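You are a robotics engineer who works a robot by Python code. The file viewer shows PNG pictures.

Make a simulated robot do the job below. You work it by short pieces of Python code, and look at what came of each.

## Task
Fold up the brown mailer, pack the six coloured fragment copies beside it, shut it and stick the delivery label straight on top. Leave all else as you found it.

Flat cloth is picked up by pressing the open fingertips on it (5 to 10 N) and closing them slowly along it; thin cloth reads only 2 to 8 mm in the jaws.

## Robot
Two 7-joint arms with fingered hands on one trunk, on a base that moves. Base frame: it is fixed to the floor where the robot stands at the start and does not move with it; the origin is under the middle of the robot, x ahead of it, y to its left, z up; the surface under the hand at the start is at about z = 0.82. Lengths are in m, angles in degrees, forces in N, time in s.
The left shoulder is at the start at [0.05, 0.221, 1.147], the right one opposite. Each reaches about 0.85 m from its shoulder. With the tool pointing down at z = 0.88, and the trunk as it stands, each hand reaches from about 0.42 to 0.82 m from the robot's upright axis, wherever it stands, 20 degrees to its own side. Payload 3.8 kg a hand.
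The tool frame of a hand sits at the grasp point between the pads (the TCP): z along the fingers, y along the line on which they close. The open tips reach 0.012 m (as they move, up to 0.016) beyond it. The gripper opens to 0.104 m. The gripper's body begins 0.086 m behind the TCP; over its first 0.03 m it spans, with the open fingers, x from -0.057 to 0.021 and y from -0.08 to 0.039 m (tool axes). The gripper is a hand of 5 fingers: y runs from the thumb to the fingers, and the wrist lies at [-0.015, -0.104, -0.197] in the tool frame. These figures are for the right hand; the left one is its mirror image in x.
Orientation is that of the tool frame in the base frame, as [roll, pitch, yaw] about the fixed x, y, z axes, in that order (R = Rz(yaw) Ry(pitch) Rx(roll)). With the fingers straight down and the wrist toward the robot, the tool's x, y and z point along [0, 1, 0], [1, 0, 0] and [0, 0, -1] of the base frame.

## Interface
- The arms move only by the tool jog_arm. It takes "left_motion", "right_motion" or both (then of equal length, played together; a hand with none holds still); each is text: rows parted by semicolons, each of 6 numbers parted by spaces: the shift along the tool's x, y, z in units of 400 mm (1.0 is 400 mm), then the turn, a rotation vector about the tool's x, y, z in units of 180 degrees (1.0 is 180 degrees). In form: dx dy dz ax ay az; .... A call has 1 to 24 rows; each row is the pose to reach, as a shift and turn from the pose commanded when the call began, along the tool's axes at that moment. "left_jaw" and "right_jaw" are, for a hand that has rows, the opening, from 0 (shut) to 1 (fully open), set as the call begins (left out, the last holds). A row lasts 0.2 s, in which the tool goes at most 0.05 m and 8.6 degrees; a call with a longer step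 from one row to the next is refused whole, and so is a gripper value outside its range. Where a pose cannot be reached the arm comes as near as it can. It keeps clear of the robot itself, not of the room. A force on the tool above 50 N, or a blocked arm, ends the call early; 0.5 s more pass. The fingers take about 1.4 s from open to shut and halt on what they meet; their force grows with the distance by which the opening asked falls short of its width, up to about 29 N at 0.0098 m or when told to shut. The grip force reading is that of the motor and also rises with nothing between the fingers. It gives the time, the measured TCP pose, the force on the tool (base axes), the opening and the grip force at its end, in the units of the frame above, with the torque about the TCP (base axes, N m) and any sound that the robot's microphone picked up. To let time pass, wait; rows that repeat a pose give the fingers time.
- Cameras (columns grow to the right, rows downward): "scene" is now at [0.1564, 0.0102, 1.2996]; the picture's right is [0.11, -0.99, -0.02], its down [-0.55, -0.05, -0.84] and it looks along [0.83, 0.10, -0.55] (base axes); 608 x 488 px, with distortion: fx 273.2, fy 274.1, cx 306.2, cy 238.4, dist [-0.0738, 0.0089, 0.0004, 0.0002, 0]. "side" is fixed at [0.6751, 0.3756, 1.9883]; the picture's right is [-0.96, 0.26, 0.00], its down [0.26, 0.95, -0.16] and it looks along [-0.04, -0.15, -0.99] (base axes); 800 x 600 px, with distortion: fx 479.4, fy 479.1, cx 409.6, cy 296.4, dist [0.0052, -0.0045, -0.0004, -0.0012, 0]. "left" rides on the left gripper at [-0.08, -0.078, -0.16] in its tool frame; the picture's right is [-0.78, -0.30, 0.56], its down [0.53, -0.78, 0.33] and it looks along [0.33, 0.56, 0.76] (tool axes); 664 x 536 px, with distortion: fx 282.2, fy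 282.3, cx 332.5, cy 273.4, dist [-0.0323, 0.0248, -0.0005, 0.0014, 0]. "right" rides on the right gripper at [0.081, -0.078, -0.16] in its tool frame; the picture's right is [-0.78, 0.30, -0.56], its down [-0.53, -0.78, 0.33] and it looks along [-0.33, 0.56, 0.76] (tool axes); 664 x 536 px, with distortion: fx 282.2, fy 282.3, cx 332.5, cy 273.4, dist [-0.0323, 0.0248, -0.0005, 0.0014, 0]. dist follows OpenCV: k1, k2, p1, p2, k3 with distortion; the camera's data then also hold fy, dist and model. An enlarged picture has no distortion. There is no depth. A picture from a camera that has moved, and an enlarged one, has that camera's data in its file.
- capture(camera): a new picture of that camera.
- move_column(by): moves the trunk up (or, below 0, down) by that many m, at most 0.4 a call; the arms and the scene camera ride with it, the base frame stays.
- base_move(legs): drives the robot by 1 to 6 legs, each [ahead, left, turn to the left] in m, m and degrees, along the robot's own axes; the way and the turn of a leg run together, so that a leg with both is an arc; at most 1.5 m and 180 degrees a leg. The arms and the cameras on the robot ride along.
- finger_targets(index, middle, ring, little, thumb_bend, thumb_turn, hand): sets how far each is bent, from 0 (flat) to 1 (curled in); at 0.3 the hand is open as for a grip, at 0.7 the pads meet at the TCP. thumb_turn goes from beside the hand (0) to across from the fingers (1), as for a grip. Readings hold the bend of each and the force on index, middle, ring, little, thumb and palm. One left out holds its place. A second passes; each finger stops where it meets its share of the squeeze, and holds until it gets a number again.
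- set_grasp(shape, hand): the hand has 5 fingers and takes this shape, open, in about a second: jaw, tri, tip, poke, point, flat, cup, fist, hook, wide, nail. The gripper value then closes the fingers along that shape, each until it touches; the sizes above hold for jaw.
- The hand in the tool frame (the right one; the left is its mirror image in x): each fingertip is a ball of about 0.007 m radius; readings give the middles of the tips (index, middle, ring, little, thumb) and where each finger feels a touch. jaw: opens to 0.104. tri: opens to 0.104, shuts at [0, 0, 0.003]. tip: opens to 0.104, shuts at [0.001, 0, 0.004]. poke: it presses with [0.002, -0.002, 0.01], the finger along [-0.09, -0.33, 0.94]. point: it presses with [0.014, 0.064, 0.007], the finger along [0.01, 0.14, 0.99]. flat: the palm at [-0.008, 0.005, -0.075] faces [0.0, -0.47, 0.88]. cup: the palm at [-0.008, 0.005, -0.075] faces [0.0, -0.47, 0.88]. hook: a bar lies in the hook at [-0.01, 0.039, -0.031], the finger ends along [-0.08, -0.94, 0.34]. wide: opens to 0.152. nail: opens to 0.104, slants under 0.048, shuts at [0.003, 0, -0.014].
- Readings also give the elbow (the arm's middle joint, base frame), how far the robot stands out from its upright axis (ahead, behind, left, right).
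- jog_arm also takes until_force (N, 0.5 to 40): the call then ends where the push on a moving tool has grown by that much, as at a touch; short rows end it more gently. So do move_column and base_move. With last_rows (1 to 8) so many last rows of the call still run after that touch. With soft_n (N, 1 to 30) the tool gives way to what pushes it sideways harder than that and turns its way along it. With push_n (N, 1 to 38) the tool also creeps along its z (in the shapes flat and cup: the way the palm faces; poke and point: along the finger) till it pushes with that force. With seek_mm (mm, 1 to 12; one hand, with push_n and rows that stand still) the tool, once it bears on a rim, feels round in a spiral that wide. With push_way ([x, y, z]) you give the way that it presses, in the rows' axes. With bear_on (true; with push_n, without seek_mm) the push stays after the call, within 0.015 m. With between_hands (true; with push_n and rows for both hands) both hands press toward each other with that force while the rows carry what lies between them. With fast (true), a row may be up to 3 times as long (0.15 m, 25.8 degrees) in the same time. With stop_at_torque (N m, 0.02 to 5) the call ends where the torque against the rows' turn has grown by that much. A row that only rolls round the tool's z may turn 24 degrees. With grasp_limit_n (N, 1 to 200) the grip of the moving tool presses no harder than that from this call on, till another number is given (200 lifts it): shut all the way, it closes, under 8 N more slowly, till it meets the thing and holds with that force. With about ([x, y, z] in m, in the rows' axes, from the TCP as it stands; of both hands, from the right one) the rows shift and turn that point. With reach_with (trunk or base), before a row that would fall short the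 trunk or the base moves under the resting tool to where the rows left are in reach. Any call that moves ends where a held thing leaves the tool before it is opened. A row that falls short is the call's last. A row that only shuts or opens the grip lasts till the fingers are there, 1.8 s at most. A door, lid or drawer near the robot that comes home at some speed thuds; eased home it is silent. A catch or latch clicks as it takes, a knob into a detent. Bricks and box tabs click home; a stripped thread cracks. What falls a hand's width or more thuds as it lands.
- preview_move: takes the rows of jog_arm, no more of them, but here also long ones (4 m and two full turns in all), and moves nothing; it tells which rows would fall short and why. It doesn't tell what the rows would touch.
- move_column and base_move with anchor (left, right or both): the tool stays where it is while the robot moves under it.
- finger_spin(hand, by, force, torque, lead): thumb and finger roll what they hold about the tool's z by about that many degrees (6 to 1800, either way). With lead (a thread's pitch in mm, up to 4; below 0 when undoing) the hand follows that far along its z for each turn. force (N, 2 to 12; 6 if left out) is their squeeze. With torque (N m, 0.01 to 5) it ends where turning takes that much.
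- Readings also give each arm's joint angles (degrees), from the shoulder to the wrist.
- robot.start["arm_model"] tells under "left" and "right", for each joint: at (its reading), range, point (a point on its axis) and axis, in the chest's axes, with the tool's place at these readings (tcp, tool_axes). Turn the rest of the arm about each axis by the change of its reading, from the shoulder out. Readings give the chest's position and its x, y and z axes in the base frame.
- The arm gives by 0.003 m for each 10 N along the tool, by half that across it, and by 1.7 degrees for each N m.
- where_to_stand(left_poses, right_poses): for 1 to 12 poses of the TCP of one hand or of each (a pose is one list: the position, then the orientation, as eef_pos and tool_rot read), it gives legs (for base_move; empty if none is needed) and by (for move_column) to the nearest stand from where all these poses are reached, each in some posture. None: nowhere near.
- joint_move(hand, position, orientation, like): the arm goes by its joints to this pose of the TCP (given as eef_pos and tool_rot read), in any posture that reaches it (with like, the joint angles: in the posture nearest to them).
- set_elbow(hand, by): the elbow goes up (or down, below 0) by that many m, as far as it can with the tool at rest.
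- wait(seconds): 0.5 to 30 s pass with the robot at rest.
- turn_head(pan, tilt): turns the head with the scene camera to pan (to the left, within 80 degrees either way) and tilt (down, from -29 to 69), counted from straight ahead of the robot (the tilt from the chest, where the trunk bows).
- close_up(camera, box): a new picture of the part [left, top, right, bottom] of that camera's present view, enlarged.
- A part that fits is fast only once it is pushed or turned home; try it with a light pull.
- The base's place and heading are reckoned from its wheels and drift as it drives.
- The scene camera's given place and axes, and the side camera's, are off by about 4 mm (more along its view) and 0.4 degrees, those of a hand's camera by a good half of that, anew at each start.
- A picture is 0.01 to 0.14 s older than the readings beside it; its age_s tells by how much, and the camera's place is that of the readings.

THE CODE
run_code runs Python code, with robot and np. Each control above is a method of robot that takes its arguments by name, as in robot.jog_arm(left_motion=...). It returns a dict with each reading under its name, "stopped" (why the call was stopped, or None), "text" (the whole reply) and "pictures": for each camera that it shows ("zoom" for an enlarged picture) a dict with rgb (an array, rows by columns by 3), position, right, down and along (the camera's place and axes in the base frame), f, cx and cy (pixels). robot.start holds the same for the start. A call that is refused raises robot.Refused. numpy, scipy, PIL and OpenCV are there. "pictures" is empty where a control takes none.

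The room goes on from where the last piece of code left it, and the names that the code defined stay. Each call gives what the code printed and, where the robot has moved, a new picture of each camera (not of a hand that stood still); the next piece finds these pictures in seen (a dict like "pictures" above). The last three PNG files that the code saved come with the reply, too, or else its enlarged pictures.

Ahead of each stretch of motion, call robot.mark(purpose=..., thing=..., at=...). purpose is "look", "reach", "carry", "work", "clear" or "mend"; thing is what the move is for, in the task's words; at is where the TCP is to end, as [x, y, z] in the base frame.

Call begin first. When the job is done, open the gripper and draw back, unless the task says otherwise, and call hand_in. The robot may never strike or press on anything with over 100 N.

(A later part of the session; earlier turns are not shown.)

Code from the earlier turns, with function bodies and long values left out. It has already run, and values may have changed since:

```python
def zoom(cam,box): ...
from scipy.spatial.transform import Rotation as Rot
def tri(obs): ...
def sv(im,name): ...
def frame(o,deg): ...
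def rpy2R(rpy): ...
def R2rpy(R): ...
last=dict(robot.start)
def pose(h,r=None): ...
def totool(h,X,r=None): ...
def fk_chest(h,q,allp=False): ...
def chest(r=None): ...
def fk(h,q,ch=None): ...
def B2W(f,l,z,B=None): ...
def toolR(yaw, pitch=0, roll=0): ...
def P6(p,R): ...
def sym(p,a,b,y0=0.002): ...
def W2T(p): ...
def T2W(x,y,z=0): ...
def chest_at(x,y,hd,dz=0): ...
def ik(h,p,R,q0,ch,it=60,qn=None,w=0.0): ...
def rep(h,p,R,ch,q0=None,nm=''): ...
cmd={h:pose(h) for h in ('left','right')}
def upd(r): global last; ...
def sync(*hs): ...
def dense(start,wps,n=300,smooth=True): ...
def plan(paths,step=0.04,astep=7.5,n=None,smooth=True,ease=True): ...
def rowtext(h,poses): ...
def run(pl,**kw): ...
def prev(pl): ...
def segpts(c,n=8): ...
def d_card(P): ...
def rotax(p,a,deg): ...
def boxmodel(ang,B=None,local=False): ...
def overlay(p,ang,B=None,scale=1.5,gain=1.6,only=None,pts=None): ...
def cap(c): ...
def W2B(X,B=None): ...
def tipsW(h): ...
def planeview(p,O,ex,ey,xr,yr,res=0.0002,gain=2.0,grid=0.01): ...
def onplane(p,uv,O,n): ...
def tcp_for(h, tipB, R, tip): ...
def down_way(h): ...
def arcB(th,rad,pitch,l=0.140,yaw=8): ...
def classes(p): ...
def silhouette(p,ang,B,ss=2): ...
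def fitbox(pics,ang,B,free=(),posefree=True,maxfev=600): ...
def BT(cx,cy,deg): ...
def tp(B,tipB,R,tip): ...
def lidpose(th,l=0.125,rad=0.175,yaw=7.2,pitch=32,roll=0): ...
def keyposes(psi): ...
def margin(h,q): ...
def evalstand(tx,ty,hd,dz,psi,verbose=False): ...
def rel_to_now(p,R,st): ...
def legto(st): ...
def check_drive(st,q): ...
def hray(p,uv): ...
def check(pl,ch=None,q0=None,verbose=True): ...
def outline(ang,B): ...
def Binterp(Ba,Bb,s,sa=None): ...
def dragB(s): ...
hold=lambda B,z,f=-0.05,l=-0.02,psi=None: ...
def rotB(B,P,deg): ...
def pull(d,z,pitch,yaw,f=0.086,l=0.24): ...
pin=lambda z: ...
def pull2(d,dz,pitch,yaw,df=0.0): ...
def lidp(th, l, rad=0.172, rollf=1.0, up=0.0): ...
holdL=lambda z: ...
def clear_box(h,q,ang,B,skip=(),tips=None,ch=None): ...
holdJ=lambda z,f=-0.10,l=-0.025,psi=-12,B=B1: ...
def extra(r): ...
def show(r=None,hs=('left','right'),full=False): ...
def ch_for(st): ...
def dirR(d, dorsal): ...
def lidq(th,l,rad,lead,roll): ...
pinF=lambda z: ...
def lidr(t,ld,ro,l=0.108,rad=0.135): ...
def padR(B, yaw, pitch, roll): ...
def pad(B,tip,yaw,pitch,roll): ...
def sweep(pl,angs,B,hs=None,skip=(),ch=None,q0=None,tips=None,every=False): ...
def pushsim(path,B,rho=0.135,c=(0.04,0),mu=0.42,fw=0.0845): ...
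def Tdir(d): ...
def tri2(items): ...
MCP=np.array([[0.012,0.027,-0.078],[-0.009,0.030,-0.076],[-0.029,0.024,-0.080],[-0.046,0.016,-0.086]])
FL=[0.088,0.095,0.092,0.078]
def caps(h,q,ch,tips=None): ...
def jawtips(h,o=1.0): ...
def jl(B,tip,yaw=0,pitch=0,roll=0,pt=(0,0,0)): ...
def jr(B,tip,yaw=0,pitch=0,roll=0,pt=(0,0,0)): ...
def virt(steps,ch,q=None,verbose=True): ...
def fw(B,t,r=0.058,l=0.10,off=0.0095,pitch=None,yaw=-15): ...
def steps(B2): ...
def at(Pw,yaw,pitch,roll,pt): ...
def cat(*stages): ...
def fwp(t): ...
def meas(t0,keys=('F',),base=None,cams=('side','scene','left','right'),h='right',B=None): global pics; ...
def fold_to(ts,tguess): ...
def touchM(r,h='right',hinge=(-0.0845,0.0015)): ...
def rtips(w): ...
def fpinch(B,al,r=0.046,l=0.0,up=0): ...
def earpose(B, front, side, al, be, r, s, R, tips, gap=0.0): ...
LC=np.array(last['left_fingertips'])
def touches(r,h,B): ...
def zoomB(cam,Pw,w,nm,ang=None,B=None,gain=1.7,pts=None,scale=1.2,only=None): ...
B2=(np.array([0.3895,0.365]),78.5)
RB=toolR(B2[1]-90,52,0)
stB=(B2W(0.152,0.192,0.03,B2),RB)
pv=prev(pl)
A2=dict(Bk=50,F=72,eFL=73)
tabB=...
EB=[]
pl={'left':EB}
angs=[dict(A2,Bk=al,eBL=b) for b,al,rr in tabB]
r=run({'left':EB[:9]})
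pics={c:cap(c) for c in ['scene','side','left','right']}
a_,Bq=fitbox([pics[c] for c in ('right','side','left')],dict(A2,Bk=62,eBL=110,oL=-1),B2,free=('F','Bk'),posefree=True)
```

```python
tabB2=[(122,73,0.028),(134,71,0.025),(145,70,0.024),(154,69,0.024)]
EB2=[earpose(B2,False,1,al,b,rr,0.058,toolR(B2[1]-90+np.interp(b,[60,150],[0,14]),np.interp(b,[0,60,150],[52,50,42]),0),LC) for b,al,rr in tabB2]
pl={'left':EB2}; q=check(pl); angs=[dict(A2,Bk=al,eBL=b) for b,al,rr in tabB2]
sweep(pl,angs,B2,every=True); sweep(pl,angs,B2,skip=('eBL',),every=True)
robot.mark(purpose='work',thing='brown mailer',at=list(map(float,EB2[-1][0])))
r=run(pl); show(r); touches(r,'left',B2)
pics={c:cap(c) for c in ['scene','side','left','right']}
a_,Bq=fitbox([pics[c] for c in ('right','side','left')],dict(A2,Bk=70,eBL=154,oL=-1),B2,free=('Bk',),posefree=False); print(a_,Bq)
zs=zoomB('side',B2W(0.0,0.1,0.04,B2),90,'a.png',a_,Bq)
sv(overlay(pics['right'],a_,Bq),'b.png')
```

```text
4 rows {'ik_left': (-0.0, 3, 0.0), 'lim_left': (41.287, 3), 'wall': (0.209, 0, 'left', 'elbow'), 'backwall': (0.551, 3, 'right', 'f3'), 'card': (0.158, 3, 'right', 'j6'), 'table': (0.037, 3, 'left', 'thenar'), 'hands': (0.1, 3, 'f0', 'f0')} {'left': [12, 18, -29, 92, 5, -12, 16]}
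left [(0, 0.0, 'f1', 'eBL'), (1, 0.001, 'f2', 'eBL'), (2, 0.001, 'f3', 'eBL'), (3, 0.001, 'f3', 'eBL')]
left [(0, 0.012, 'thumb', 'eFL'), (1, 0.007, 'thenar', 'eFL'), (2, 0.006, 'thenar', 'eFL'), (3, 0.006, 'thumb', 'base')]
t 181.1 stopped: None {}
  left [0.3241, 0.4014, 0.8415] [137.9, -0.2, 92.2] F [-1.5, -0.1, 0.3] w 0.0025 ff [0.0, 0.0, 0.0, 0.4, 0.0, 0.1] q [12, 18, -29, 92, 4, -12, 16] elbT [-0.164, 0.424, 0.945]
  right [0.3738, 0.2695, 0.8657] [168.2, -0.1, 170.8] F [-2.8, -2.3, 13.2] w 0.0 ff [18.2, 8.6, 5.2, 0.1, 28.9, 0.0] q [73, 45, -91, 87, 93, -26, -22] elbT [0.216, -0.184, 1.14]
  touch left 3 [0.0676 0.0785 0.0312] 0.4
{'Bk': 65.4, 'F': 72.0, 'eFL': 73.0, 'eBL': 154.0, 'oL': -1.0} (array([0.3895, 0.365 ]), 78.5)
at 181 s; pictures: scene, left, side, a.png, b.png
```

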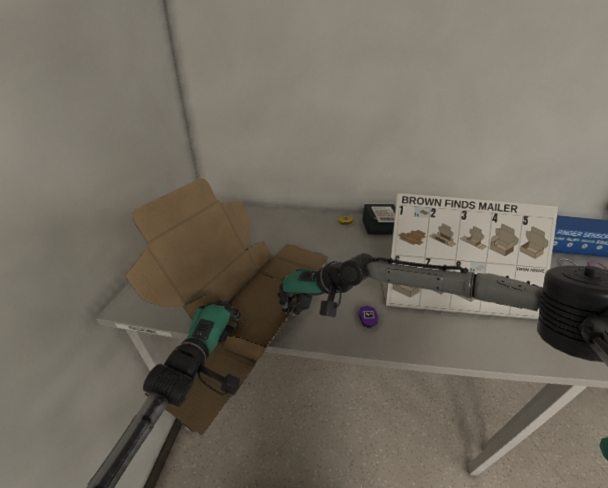

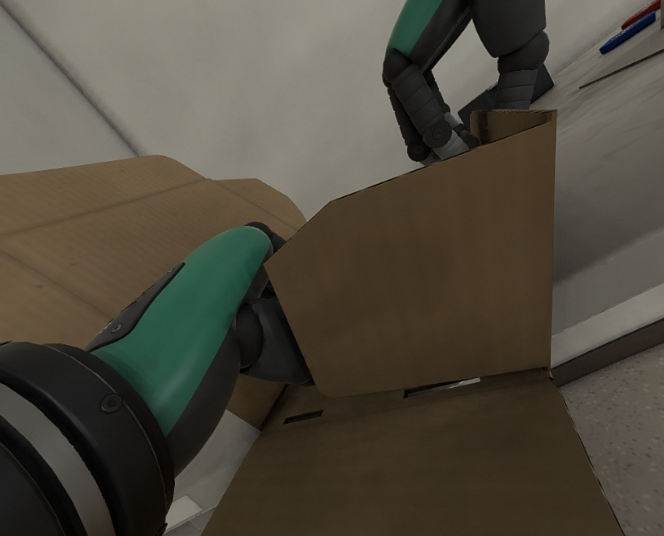

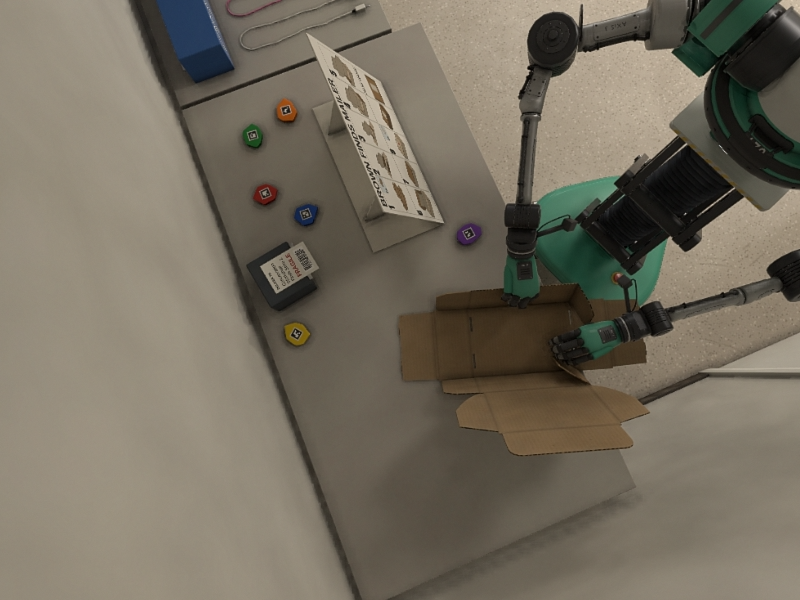

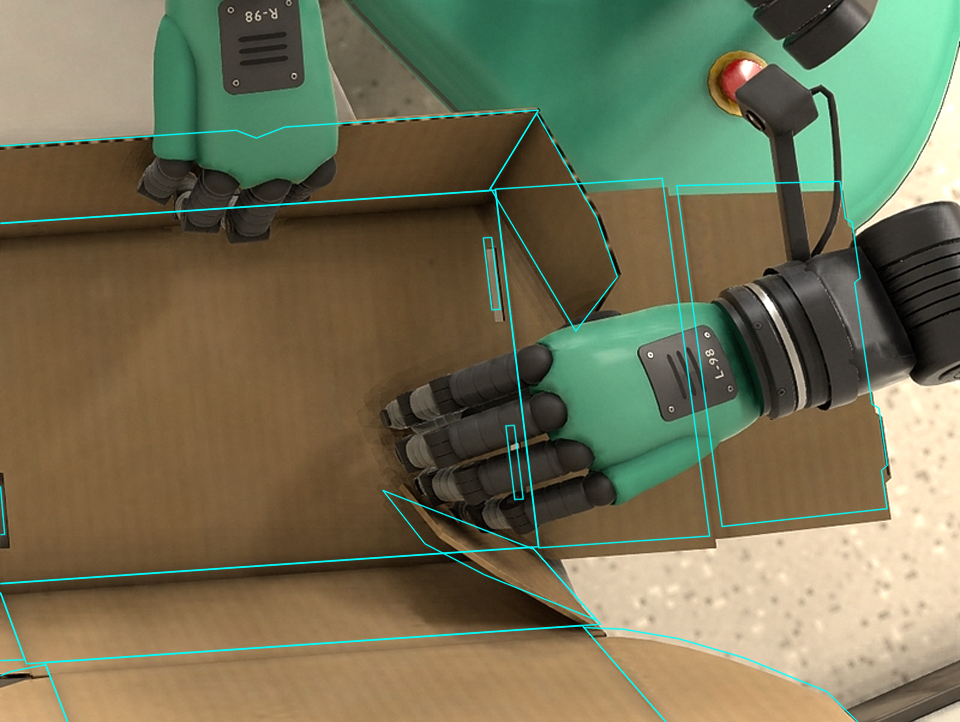

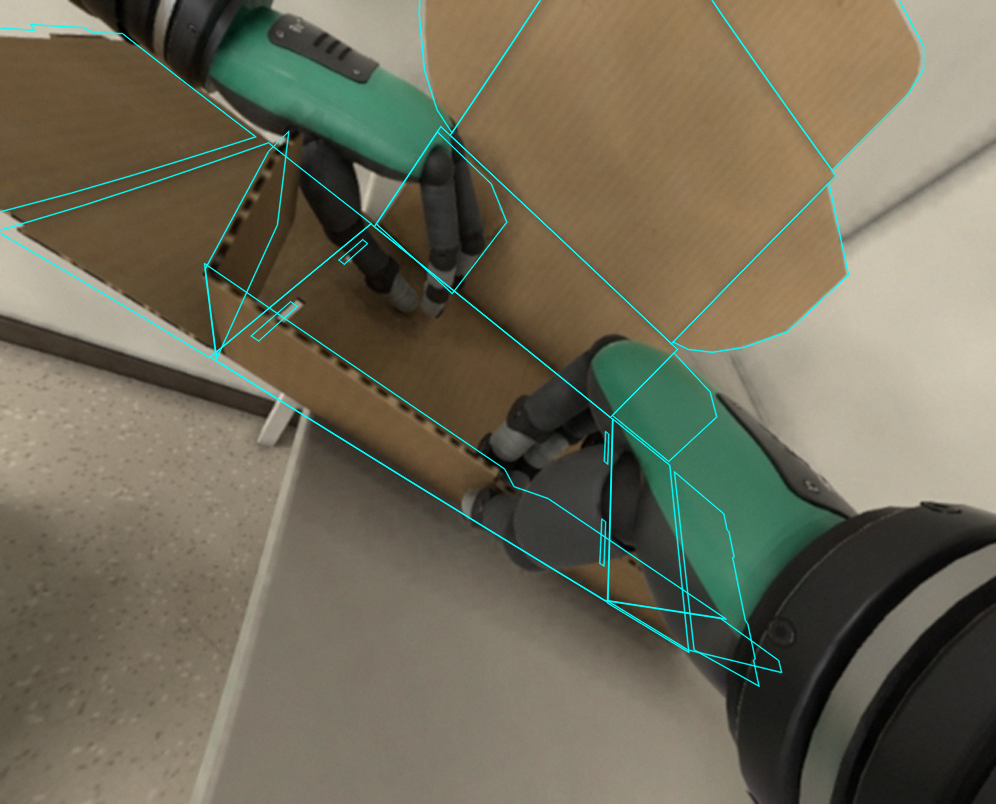

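```python
def fpts(h,tips):
    # sample points (tool frame) and radii of the four fingers
    m=np.array([1 if h=='right' else -1,1,1.]); T=np.array(tips)*m; P=[];Rr=[]
    for i in range(4):
        v=T[i]-MCP[i]; L=np.linalg.norm(v); n=np.array([0,v[2],-v[1]]); n/=np.linalg.norm(n); b=np.sqrt(max(0,FL[i]**2-L*L))/2
        k1=MCP[i]+0.5*v+0.85*b*n; k2=MCP[i]+0.85*v+0.55*b*n
        for a_,b_,r_ in ((k1,k2,0.0075),(k2,T[i],0.0065)):
            for s in np.linspace(0,1,5): P.append((a_+s*(b_-a_))*m); Rr.append(r_)
    return np.array(P),np.array(Rr)
def e2(a): return np.array([-np.cos(np.radians(a)),np.sin(np.radians(a))])   # (u,z) direction of a panel folded by a
def n2(a): return np.array([-np.sin(np.radians(a)),-np.cos(np.radians(a))])  # its outer normal
def rollpose(B,side,psi,phi,d,pitch,o,gap=0.0,h=None,f0=0.0):
    h=h or ('left' if side>0 else 'right'); tips=jawtips(h,o)
    R=toolR(B[1]-90*side,pitch,0); O,ef,el=frame(*B); U=np.array([-side*el,[0,0,1.]])
    H2=np.array([0,0.0015])+0.081*e2(psi)+0.0065*e2(psi+phi/2); e=e2(psi+phi); n=n2(psi+phi)
    P,Rr=fpts(h,tips); Q=(P-tips[1])@R.T@U.T
    ok=(Q@e+d<0.083); off=(Rr-Q@n)[ok].max()+0.0012+gap
    c=H2+d*e+off*n
    return B2W(f0,side*(0.1285-c[0]),c[1],B)-R@tips[1],R
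def thumbuz(B,side,ps,o,h):
    X=W2B(ps[0]+ps[1]@jawtips(h,o)[4],B); return np.round([0.1285-side*X[1],X[2]],3)
tabR=[(0,0,0.058,62),(10,8,0.058,62),(20,14,0.058,62),(32,18,0.058,62),(45,18,0.058,61),(58,18,0.058,60),(70,18,0.058,58),(81,18,0.058,56),(89,20,0.058,54),(90,36,0.058,50),(90,52,0.058,45),(90,66,0.058,40),(90,80,0.057,34),(90,95,0.056,27)]
RP=[rollpose(B2,1,ps,ph,d,pt,0.7) for ps,ph,d,pt in tabR]
for t,ps in zip(tabR,RP): print(t,np.round(W2B(ps[0]+ps[1]@jawtips('left',0.7)[1],B2),3),thumbuz(B2,1,ps,0.7,'left'))
sync('left'); und=rollpose(B2,1,-1,0,0.058,62,0.7,gap=0.008)
pl1=plan({'left':[jl(B2,(0.033,0.11,0.028),11,43),jl(B2,(0.035,0.155,0.033),6,46),jl(B2,(0.02,0.21,0.04),2,50),jl(B2,(0.0,0.275,0.04),0,54)]},step=0.028)
q=check(pl1); sweep(pl1,dict(A2,Bk=65,eBL=75),B2,skip=('eBL',))
sv_=cmd['left']; cmd['left']=pl1['left'][-1]
pl2=plan({'left':[jl(B2,(0,0.325,0.02),0,58,0,jawtips('left',0.7)[1]),jl(B2,(0,0.318,-0.03),0,62,0,jawtips('left',0.7)[1]),und]},step=0.025)
sv_t=last['left_fingertips']; last['left_fingertips']=jawtips('left',0.7).tolist()
q=check(pl2,q0=q); sweep(pl2,dict(A2,Bk=65,eBL=75,oL=-1),B2,q0=q,every=True)
q2=check({'left':RP},q0=q); sweep({'left':RP},[dict(A2,Bk=65,eBL=85,eFL=85,oL=ps,iL=ph) for ps,ph,d,pt in tabR],B2,q0=q,skip=('iL',),every=True)
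last['left_fingertips']=sv_t; cmd['left']=sv_
```

```text
(0, 0, 0.058, 62) [ 0.     0.274 -0.032] [-0.188 -0.109]
(10, 8, 0.058, 62) [0.    0.277 0.012] [-0.191 -0.065]
(20, 14, 0.058, 62) [0.    0.269 0.049] [-0.183 -0.028]
(32, 18, 0.058, 62) [-0.     0.25   0.084] [-0.164  0.007]
(45, 18, 0.058, 61) [0.    0.225 0.111] [-0.141  0.035]
(58, 18, 0.058, 60) [-0.     0.195  0.131] [-0.112  0.055]
(70, 18, 0.058, 58) [-0.     0.167  0.142] [-0.087  0.068]
(81, 18, 0.058, 56) [0.    0.14  0.146] [-0.062  0.075]
(89, 20, 0.058, 54) [0.    0.117 0.146] [-0.042  0.076]
(90, 36, 0.058, 50) [0.    0.099 0.14 ] [-0.028  0.074]
(90, 52, 0.058, 45) [0.    0.085 0.13 ] [-0.019  0.069]
(90, 66, 0.058, 40) [-0.     0.075  0.119] [-0.015  0.063]
(90, 80, 0.057, 34) [-0.     0.07   0.105] [-0.015  0.057]
(90, 95, 0.056, 27) [-0.     0.067  0.09 ] [-0.018  0.051]
9 rows {'ik_left': (-0.0, 8, 0.0), 'lim_left': (32.819, 8), 'wall': (0.15, 5, 'left', 'elbow'), 'backwall': (0.551, 8, 'right', 'f3'), 'card': (0.158, 8, 'right', 'j6'), 'table': (0.043, 0, 'left', 'thenar'), 'hands': (0.109, 0, 'f0', 'f0')} {'left': [-22, 52, -18, 111, 16, 25, 18]}
left [(0, 0.006, 'thumb', 'base'), (1, 0.01, 'thumb', 'base'), (2, 0.013, 'thumb', 'oL'), (3, 0.016, 'thumb', 'oL'), (4, 0.02, 'thumb', 'oL')]
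10 rows {'ik_left': (-0.0, 9, 0.0), 'lim_left': (32.739, 0), 'wall': (0.151, 0, 'left', 'elbow'), 'backwall': (0.551, 9, 'right', 'f3'), 'card': (0.158, 9, 'right', 'j6'), 'table': (0.224, 9, 'left', 'palm2'), 'hands': (0.247, 0, 'f0', 'f0')} {'left': [-11, 36, -30, 77, 7, 54, 17]}
left [(0, 0.007, 'thumb', 'iL'), (1, 0.028, 'thumb', 'iL'), (2, 0.048, 'f1', 'iL'), (3, 0.039, 'f1', 'iL'), (4, 0.03, 'f1', 'iL'), (5, 0.022, 'f1', 'iL'), (6, 0.025, 'f1', 'iL'), (7, 0.019, 'f1', 'iL'), (8, 0.01, 'f1', 'iL'), (9, 0.004, 'f1', 'iL')]
14 rows {'ik_left': (-0.0, 13, 0.0), 'lim_left': (28.978, 6), 'wall': (0.129, 13, 'left', 'elbow'), 'backwall': (0.551, 13, 'right', 'f3'), 'card': (0.158, 13, 'right', 'j6'), 'table': (0.113, 13, 'left', 'thenar'), 'hands': (0.073, 13, 'f0', 'f0')} {'left': [34, 45, -53, 108, 30, -29, 23]}
left [(0, 0.065, 'f1', 'oL'), (1, 0.062, 'f1', 'oL'), (2, 0.06, 'f1', 'oL'), (3, 0.059, 'f1', 'oL'), (4, 0.058, 'f1', 'oL'), (5, 0.058, 'f1', 'oL'), (6, 0.052, 'thumb', 'oL'), (7, 0.042, 'thumb', 'oL'), (8, 0.032, 'thumb', 'eFL'), (9, 0.019, 'thumb', 'eFL'), (10, 0.011, 'thumb', 'eFL'), (11, 0.007, 'thumb', 'eFL'), (12, 0.005, 'thumb', 'eFL'), (13, 0.007, 'thumb', 'eFL')]
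at 181 s; pictures: none, as the robot has not moved
```

```python
sync('left')
pl1=plan({'left':[jl(B2,(0.033,0.11,0.028),11,43),jl(B2,(0.035,0.155,0.033),6,46),jl(B2,(0.02,0.21,0.04),2,50),jl(B2,(0.0,0.275,0.042),0,54)]},step=0.028)
pv=prev(pl1); print(pv[:40])
if pv.startswith('every row'):
    robot.mark(purpose='reach',thing='brown mailer',at=list(map(float,und[0])))
    r=run(pl1); show(r,('left',))
    pl2=plan({'left':[jl(B2,(0,0.325,0.025),0,58,0,jawtips('left',0.7)[1]),jl(B2,(0,0.32,-0.032),0,62,0,jawtips('left',0.7)[1]),und]},step=0.028)
    pv=prev(pl2); print(pv[:40])
    if pv.startswith('every row') and not r['stopped']:
        r=run(pl2,left_jaw=0.7); show(r)
    pics={c:cap(c) for c in ['scene','side','left','right']}
    a_,Bq=fitbox([pics[c] for c in ('right','side','scene')],dict(A2,Bk=65,eBL=74,oL=-1),B2,free=('Bk',),posefree=False); print(a_,Bq)
    zs=zoomB('side',B2W(0.0,0.13,0.04,B2),90,'a.png',a_,Bq)
    sv(overlay(pics['right'],a_,Bq),'b.png'); print(last['left_fingertips'])
```

```text
every row is in reach
left fingertips at
t 183.6 stopped: None {}
  left [0.1182, 0.417, 0.8647] [126.1, -0.1, 78.9] F [0.9, 0.2, 0.4] w 0.0025 ff [0.0, 0.0, 0.0, 0.1, 0.1, 0.0] q [-23, 52, -17, 113, 16, 24, 18] elbT [-0.329, 0.519, 1.039]
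every row is in reach
left fingertips at
t 185.7 stopped: None {}
  left [0.0962, 0.4111, 0.7412] [118.2, -0.1, 79.1] F [0.1, -0.5, -0.4] w 0.0718 ff [0.0, 0.0, 0.1, 0.0, 0.1, 0.0] q [-12, 36, -28, 78, 6, 52, 17] elbT [-0.288, 0.463, 0.98]
  right [0.3739, 0.2701, 0.8657] [168.3, -0.2, 170.9] F [-1.3, -0.9, 12.2] w 0.0 ff [18.0, 8.0, 5.2, 0.1, 28.5, 0.0] q [73, 45, -91, 86, 92, -26, -22] elbT [0.216, -0.184, 1.14]
{'Bk': 59.7, 'F': 72.0, 'eFL': 73.0, 'eBL': 74.0, 'oL': -1.0} (array([0.3895, 0.365 ]), 78.5)
[[-0.0065, 0.043, 0.0044], [0.0109, 0.0423, 0.0044], [0.0286, 0.0438, 0.0001], [0.0418, 0.0461, -0.0135], [0.0001, -0.0439, 0.0027]]
at 186 s; pictures: scene, left, side, a.png, b.png
```

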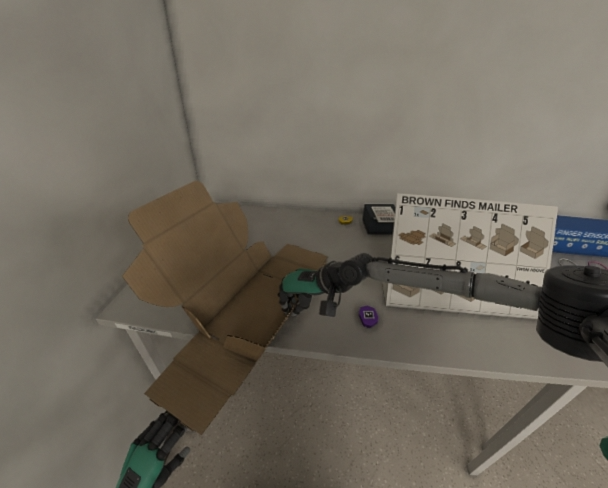

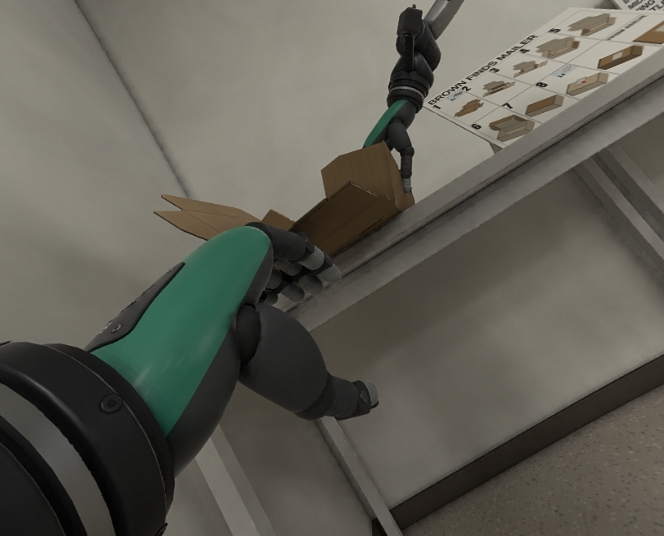

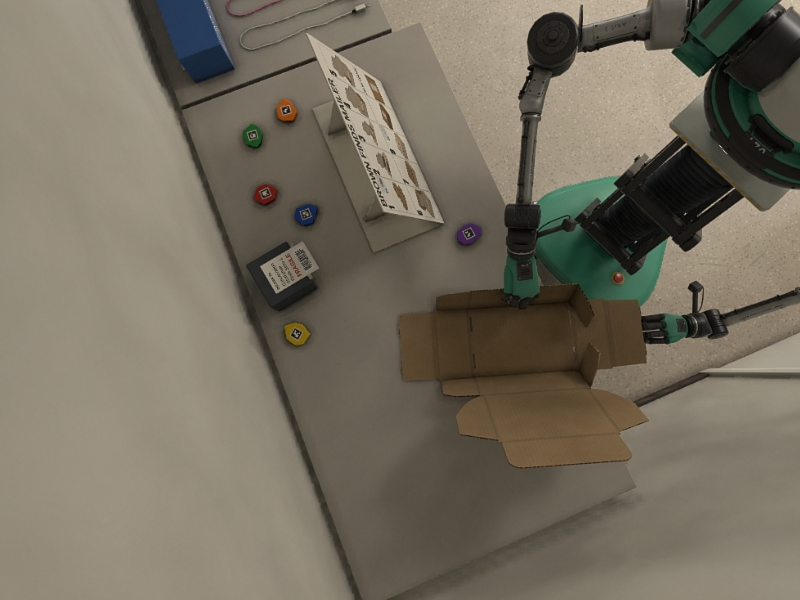

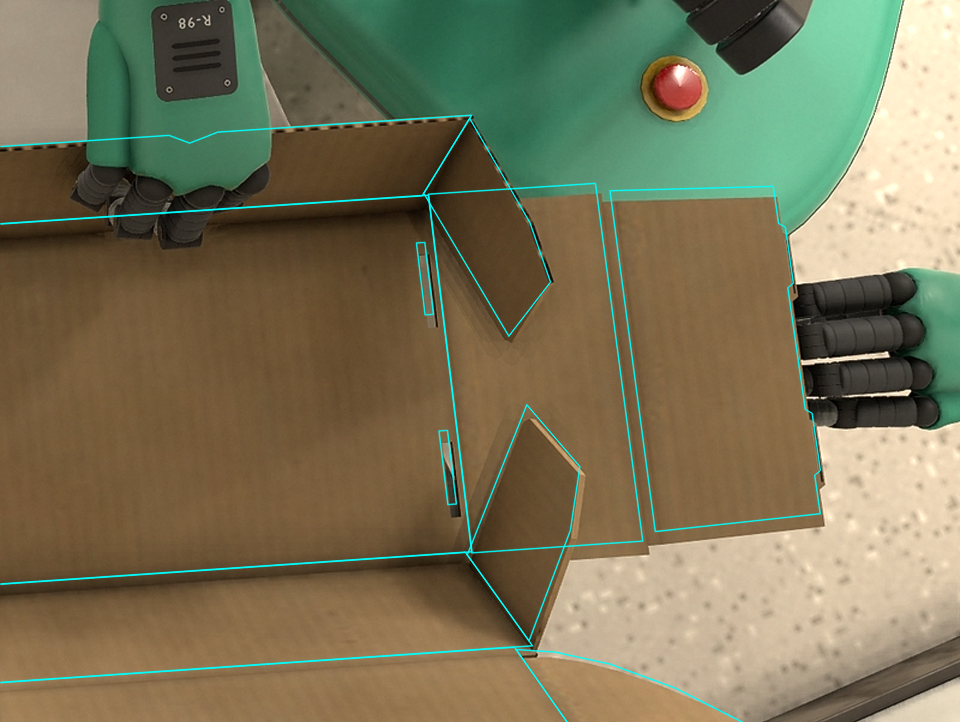

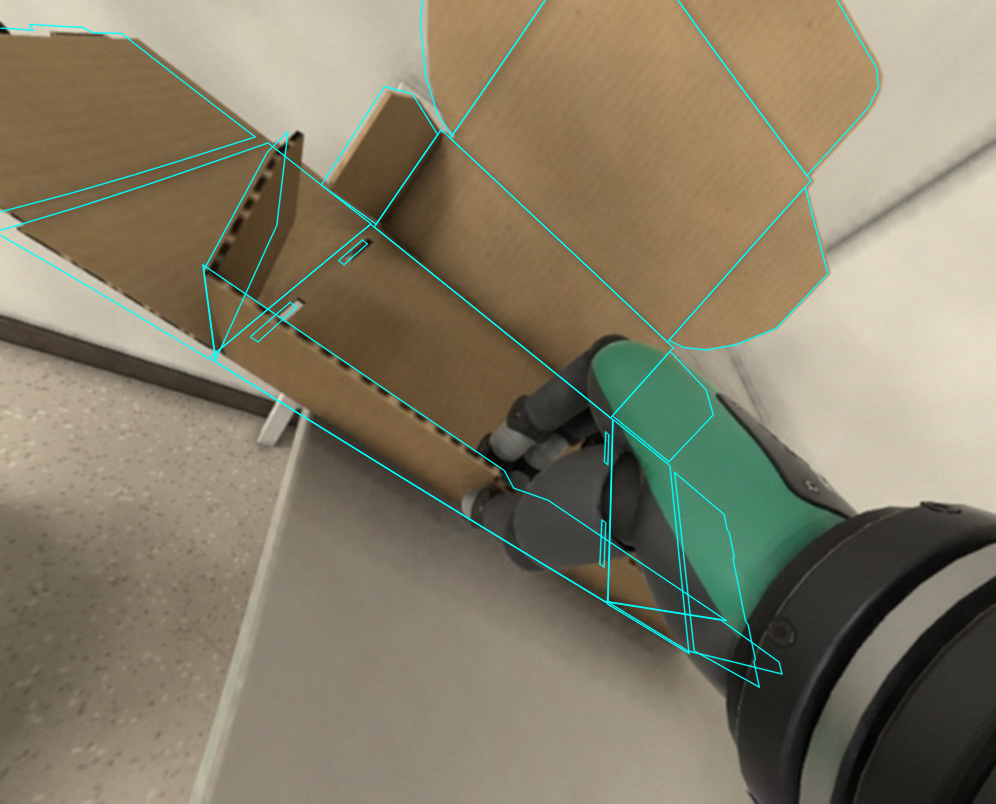

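```python
A2=dict(Bk=60,F=72,eFL=73,eBL=73); sync('left')
pl={'left':[rollpose(B2,1,4,3,0.058,62,0.7)]+RP[1:7]}
pv=prev(pl); print(pv[:40])
if pv.startswith('every row'):
    robot.mark(purpose='work',thing='brown mailer',at=list(map(float,pl['left'][-1][0])))
    r=run(pl); show(r); touches(r,'left',B2)
    pics={c:cap(c) for c in ['scene','side','left','right']}
    a_,Bq=fitbox([pics[c] for c in ('right','side','scene','left')],dict(A2,oL=70,iL=18),B2,free=('Bk','oL','iL'),posefree=False); print(a_,Bq)
    zs=zoomB('side',B2W(0.0,0.13,0.04,B2),90,'a.png',a_,Bq)
    sv(overlay(pics['right'],a_,Bq),'b.png')
```

```text
every row is in reach
left fingertips at
t 187.6 stopped: None {}
  left [0.1976, 0.3944, 0.9288] [121.9, 0.4, 78.2] F [-1.7, 1.2, -1.5] w 0.0721 ff [0.9, 0.1, 0.1, 0.0, 0.1, 0.0] q [-7, 46, -24, 115, 14, 13, 22] elbT [-0.277, 0.516, 1.006]
  right [0.3738, 0.2702, 0.8656] [168.3, -0.2, 170.9] F [-0.7, -1.7, 12.0] w 0.0 ff [18.4, 7.3, 5.5, 0.0, 28.2, 0.1] q [73, 45, -91, 86, 93, -26, -22] elbT [0.216, -0.184, 1.14]
  touch left 0 [-0.0186  0.1597  0.1414] 0.9
{'Bk': 59.1, 'F': 72.0, 'eFL': 73.0, 'eBL': 73.0, 'oL': 76.4, 'iL': 5.3} (array([0.3895, 0.365 ]), 78.5)
at 188 s; pictures: scene, left, side, a.png, b.png
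```

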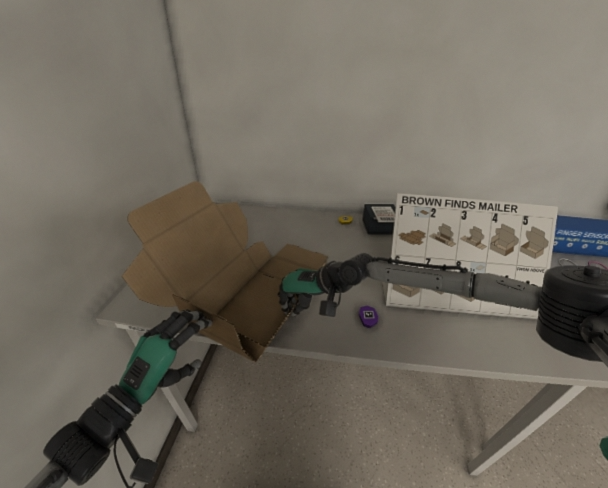

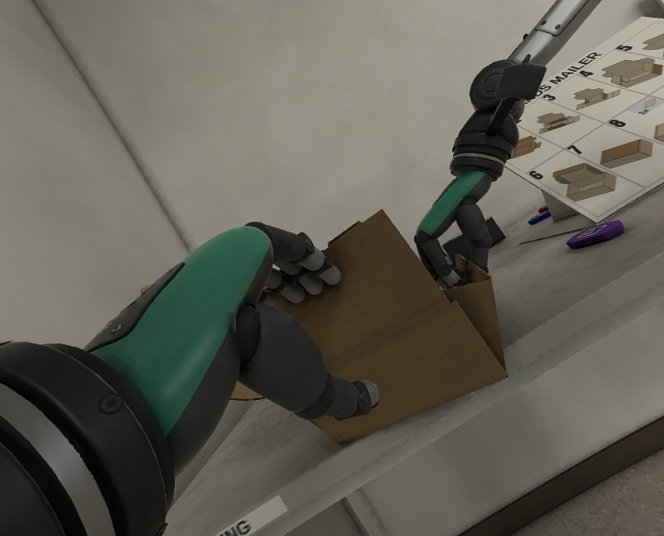

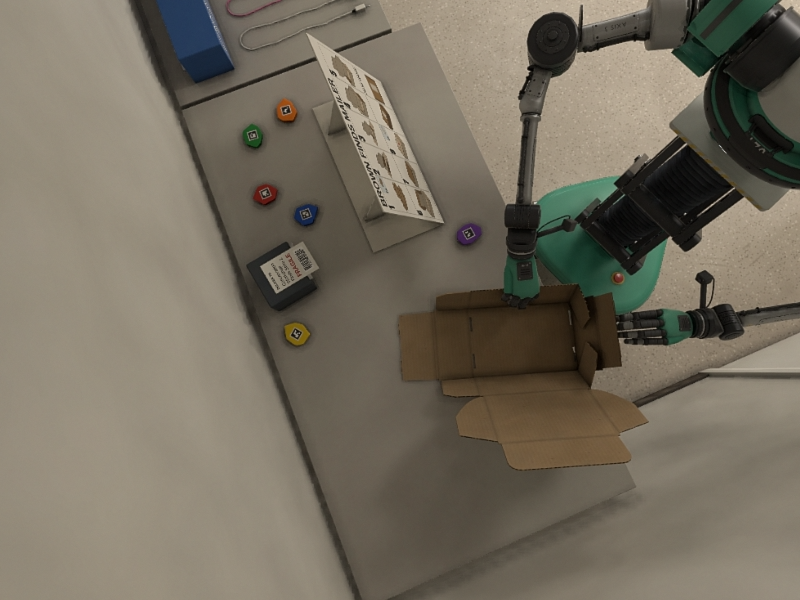

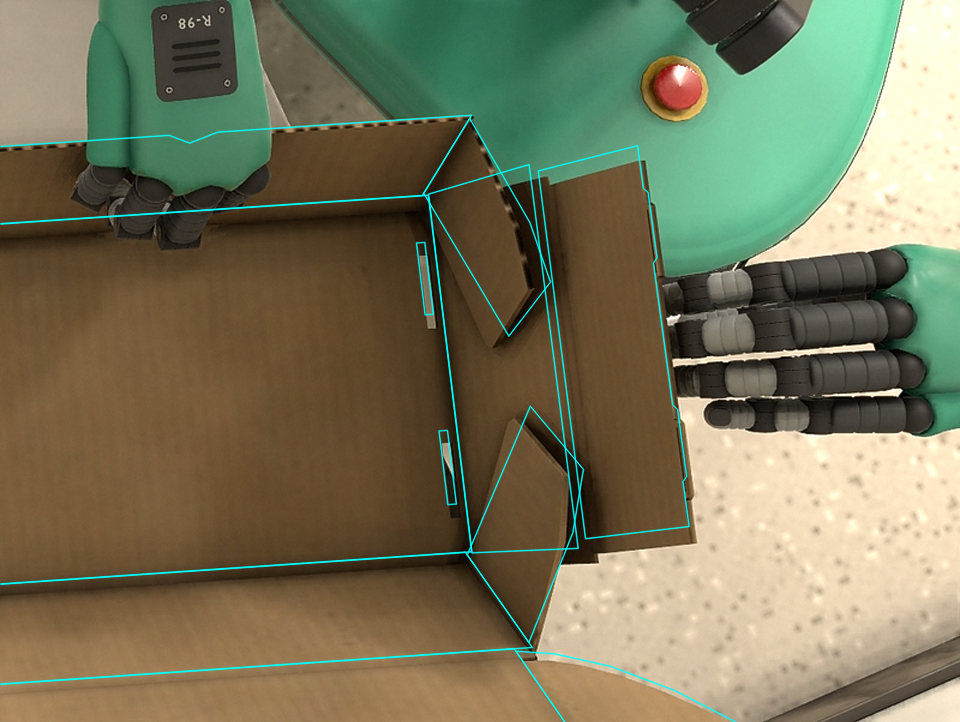

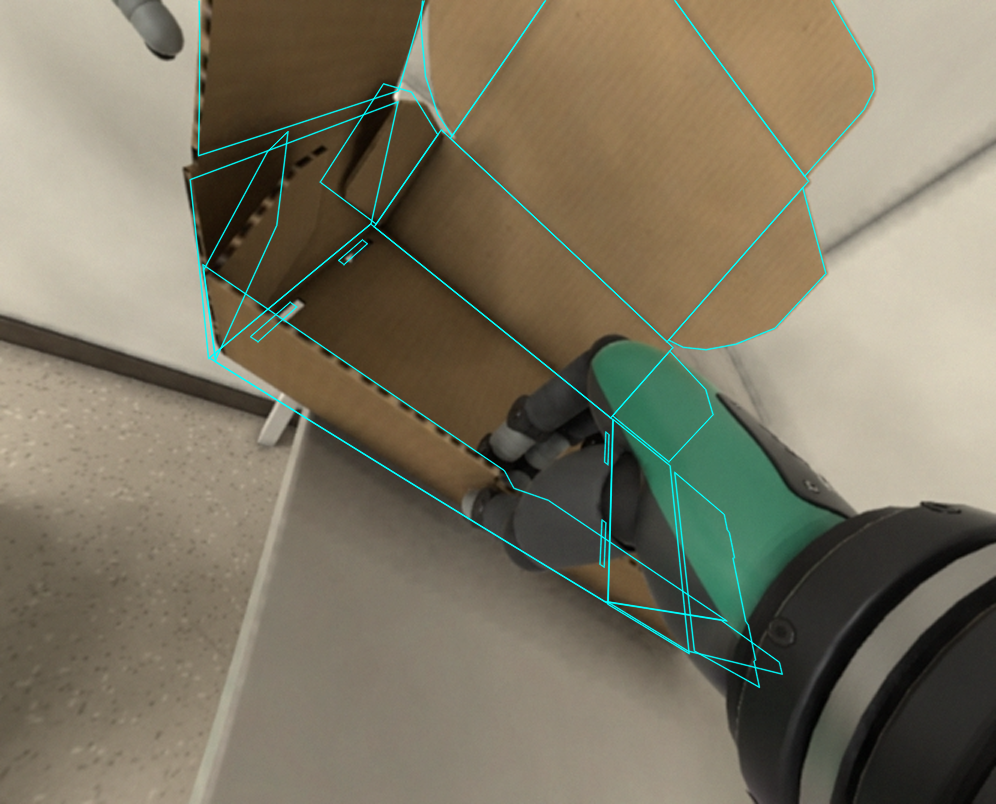

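```python
sync()
def about(ps,P,axis,deg):
    Q=Rot.from_rotvec(np.radians(deg)*np.array(axis)).as_matrix(); return (P+Q@(ps[0]-P),Q@ps[1])
O,ef,el=frame(*B2); Hf=B2W(-0.0845,0,0.0015,B2)
p0,R0=cmd['right']; rr=[]
for d_ in (4,10,15.5):
    pp,_=about((p0,R0),Hf,el,d_); _,RR=about((p0,R0),Hf,el,d_*0.76); rr.append((pp,RR))
print([np.round(W2B(p,B2),4) for p,R in [cmd['right']]+rr])
pl={'left':[rollpose(B2,1,80,10,0.058,56,0.7),rollpose(B2,1,85,13,0.058,55,0.7),rollpose(B2,1,89,18,0.058,54,0.7),rollpose(B2,1,90,30,0.058,51,0.7),rollpose(B2,1,90,42,0.058,48,0.7)],'right':rr+[rr[-1]]*2}
pv=prev(pl); print(pv[:40])
if pv.startswith('every row'):
    robot.mark(purpose='work',thing='brown mailer',at=list(map(float,pl['left'][-1][0])))
    r=run(pl); show(r); touches(r,'left',B2)
    pics={c:cap(c) for c in ['scene','side','left','right']}
    a_,Bq=fitbox([pics[c] for c in ('right','side','scene','left')],dict(A2,F=87,eFL=90,eBL=92,oL=90,iL=42),B2,free=('Bk','oL','iL'),posefree=False); print(a_,Bq)
    zs=zoomB('side',B2W(0.0,0.1,0.04,B2),90,'a.png',a_,Bq)
    sv(overlay(pics['right'],a_,Bq),'b.png')
```

```text
[array([-0.096 , -0.0035,  0.0456]), array([-0.0929, -0.0035,  0.0463]), array([-0.0882, -0.0035,  0.0469]), array([-0.0838, -0.0035,  0.0471])]
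every row is in reach
left fingertips at
t 189.1 stopped: None {}
  left [0.2629, 0.3778, 0.9279] [131.6, -0.3, 78.7] F [-1.9, 1.4, 2.9] w 0.0708 ff [0.1, 2.6, 0.0, 0.0, 0.0, 0.0] q [13, 43, -36, 111, 15, -6, 24] elbT [-0.201, 0.525, 1.0]
  right [0.3757, 0.2835, 0.8683] [-179.8, -0.6, 170.9] F [-1.0, -2.5, 14.8] w 0.0 ff [17.1, 5.8, 5.0, 0.0, 28.7, 0.1] q [79, 36, -94, 79, 90, -39, -14] elbT [0.234, -0.143, 1.152]
  touch left 1 [-0.0057  0.0891  0.1325] 2.6
{'Bk': 59.3, 'F': 87.0, 'eFL': 90.0, 'eBL': 92.0, 'oL': 94.2, 'iL': 35.0} (array([0.3895, 0.365 ]), 78.5)
at 189 s; pictures: scene, right, left, side, a.png, b.png
```

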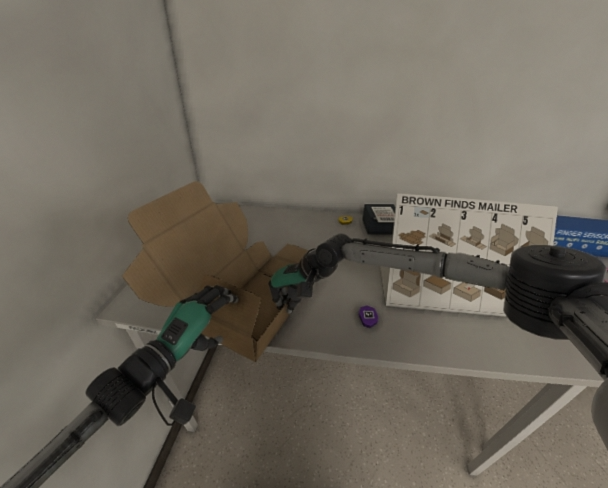

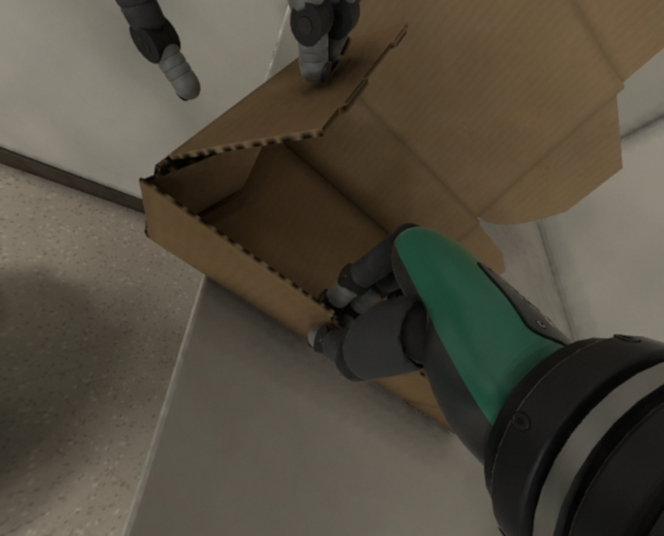

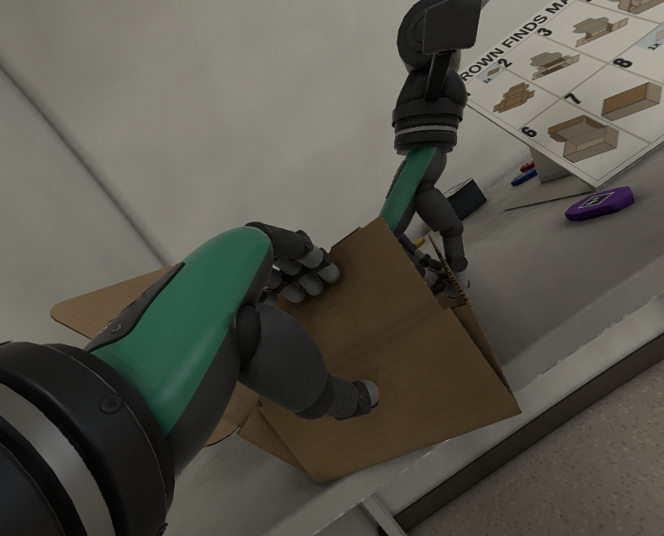

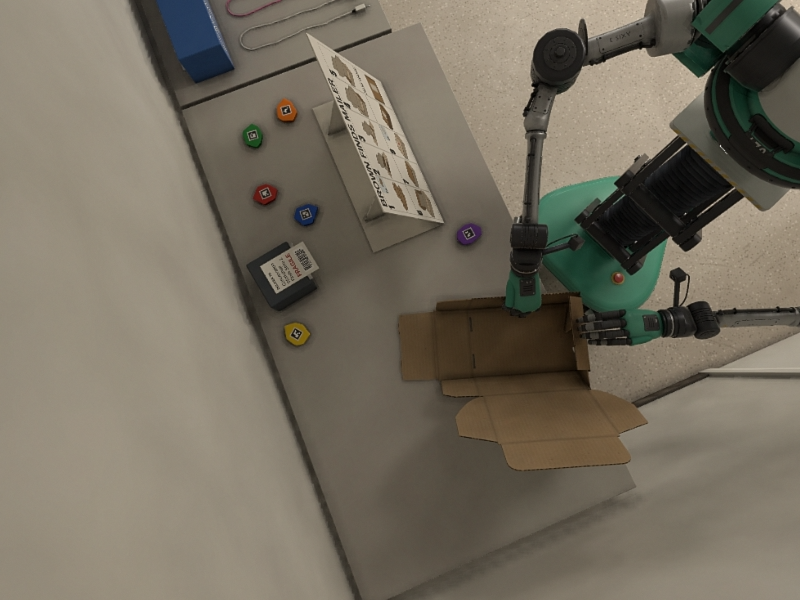

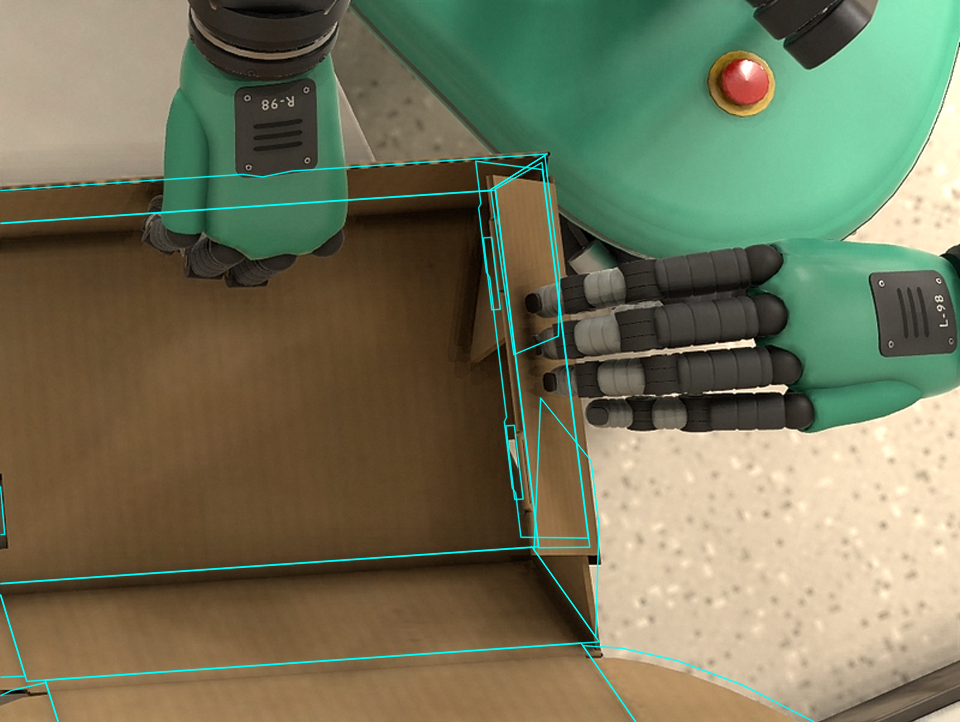

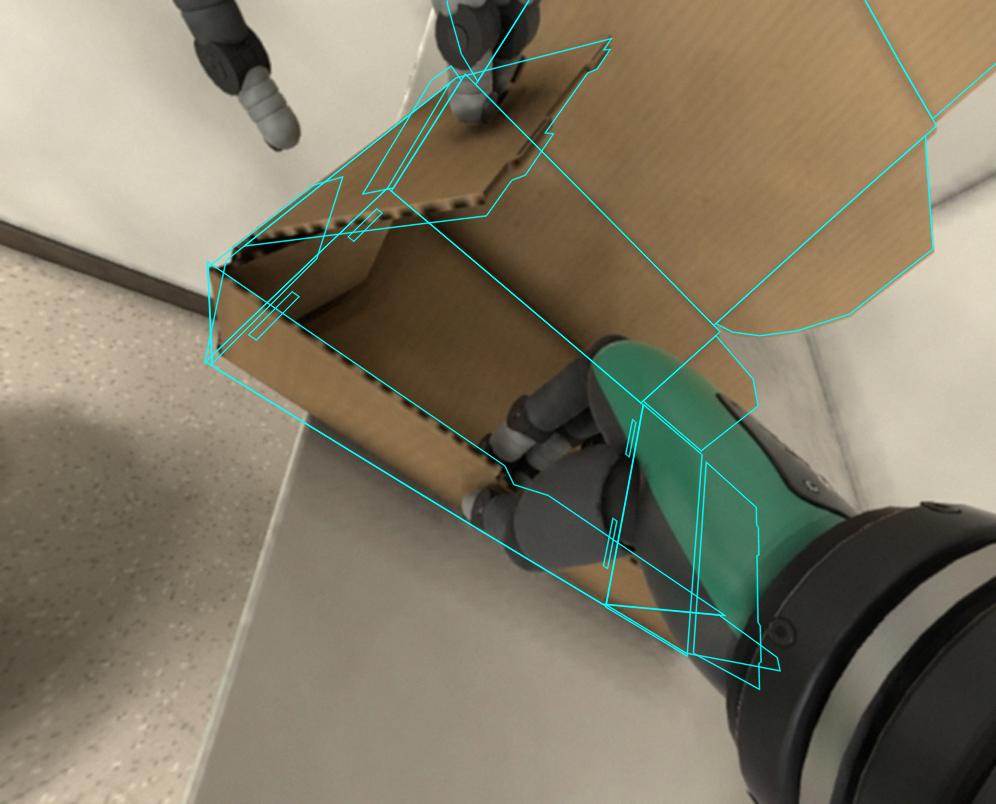

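```python
z=zoom('right',[110,110,300,260]); sv(overlay(z,None,gain=2.4,scale=1.4),'a.png')
z=zoom('left',[400,250,540,430]); sv(overlay(z,None,gain=2.4,scale=1.4),'b.png')
z=zoom('side',[545,283,605,335]); sv(overlay(z,None,gain=2.4,scale=1.2),'c.png')
print(np.round(W2B(tipsW('right'),B2),4))
```

```text
[[-0.0786  0.0031  0.0439]
 [-0.0786 -0.0135  0.0448]
 [-0.0799 -0.0299  0.0486]
 [-0.0799 -0.0453  0.0605]
 [-0.0905 -0.0022  0.045 ]]
at 189 s; pictures: a.png, b.png, c.png
```

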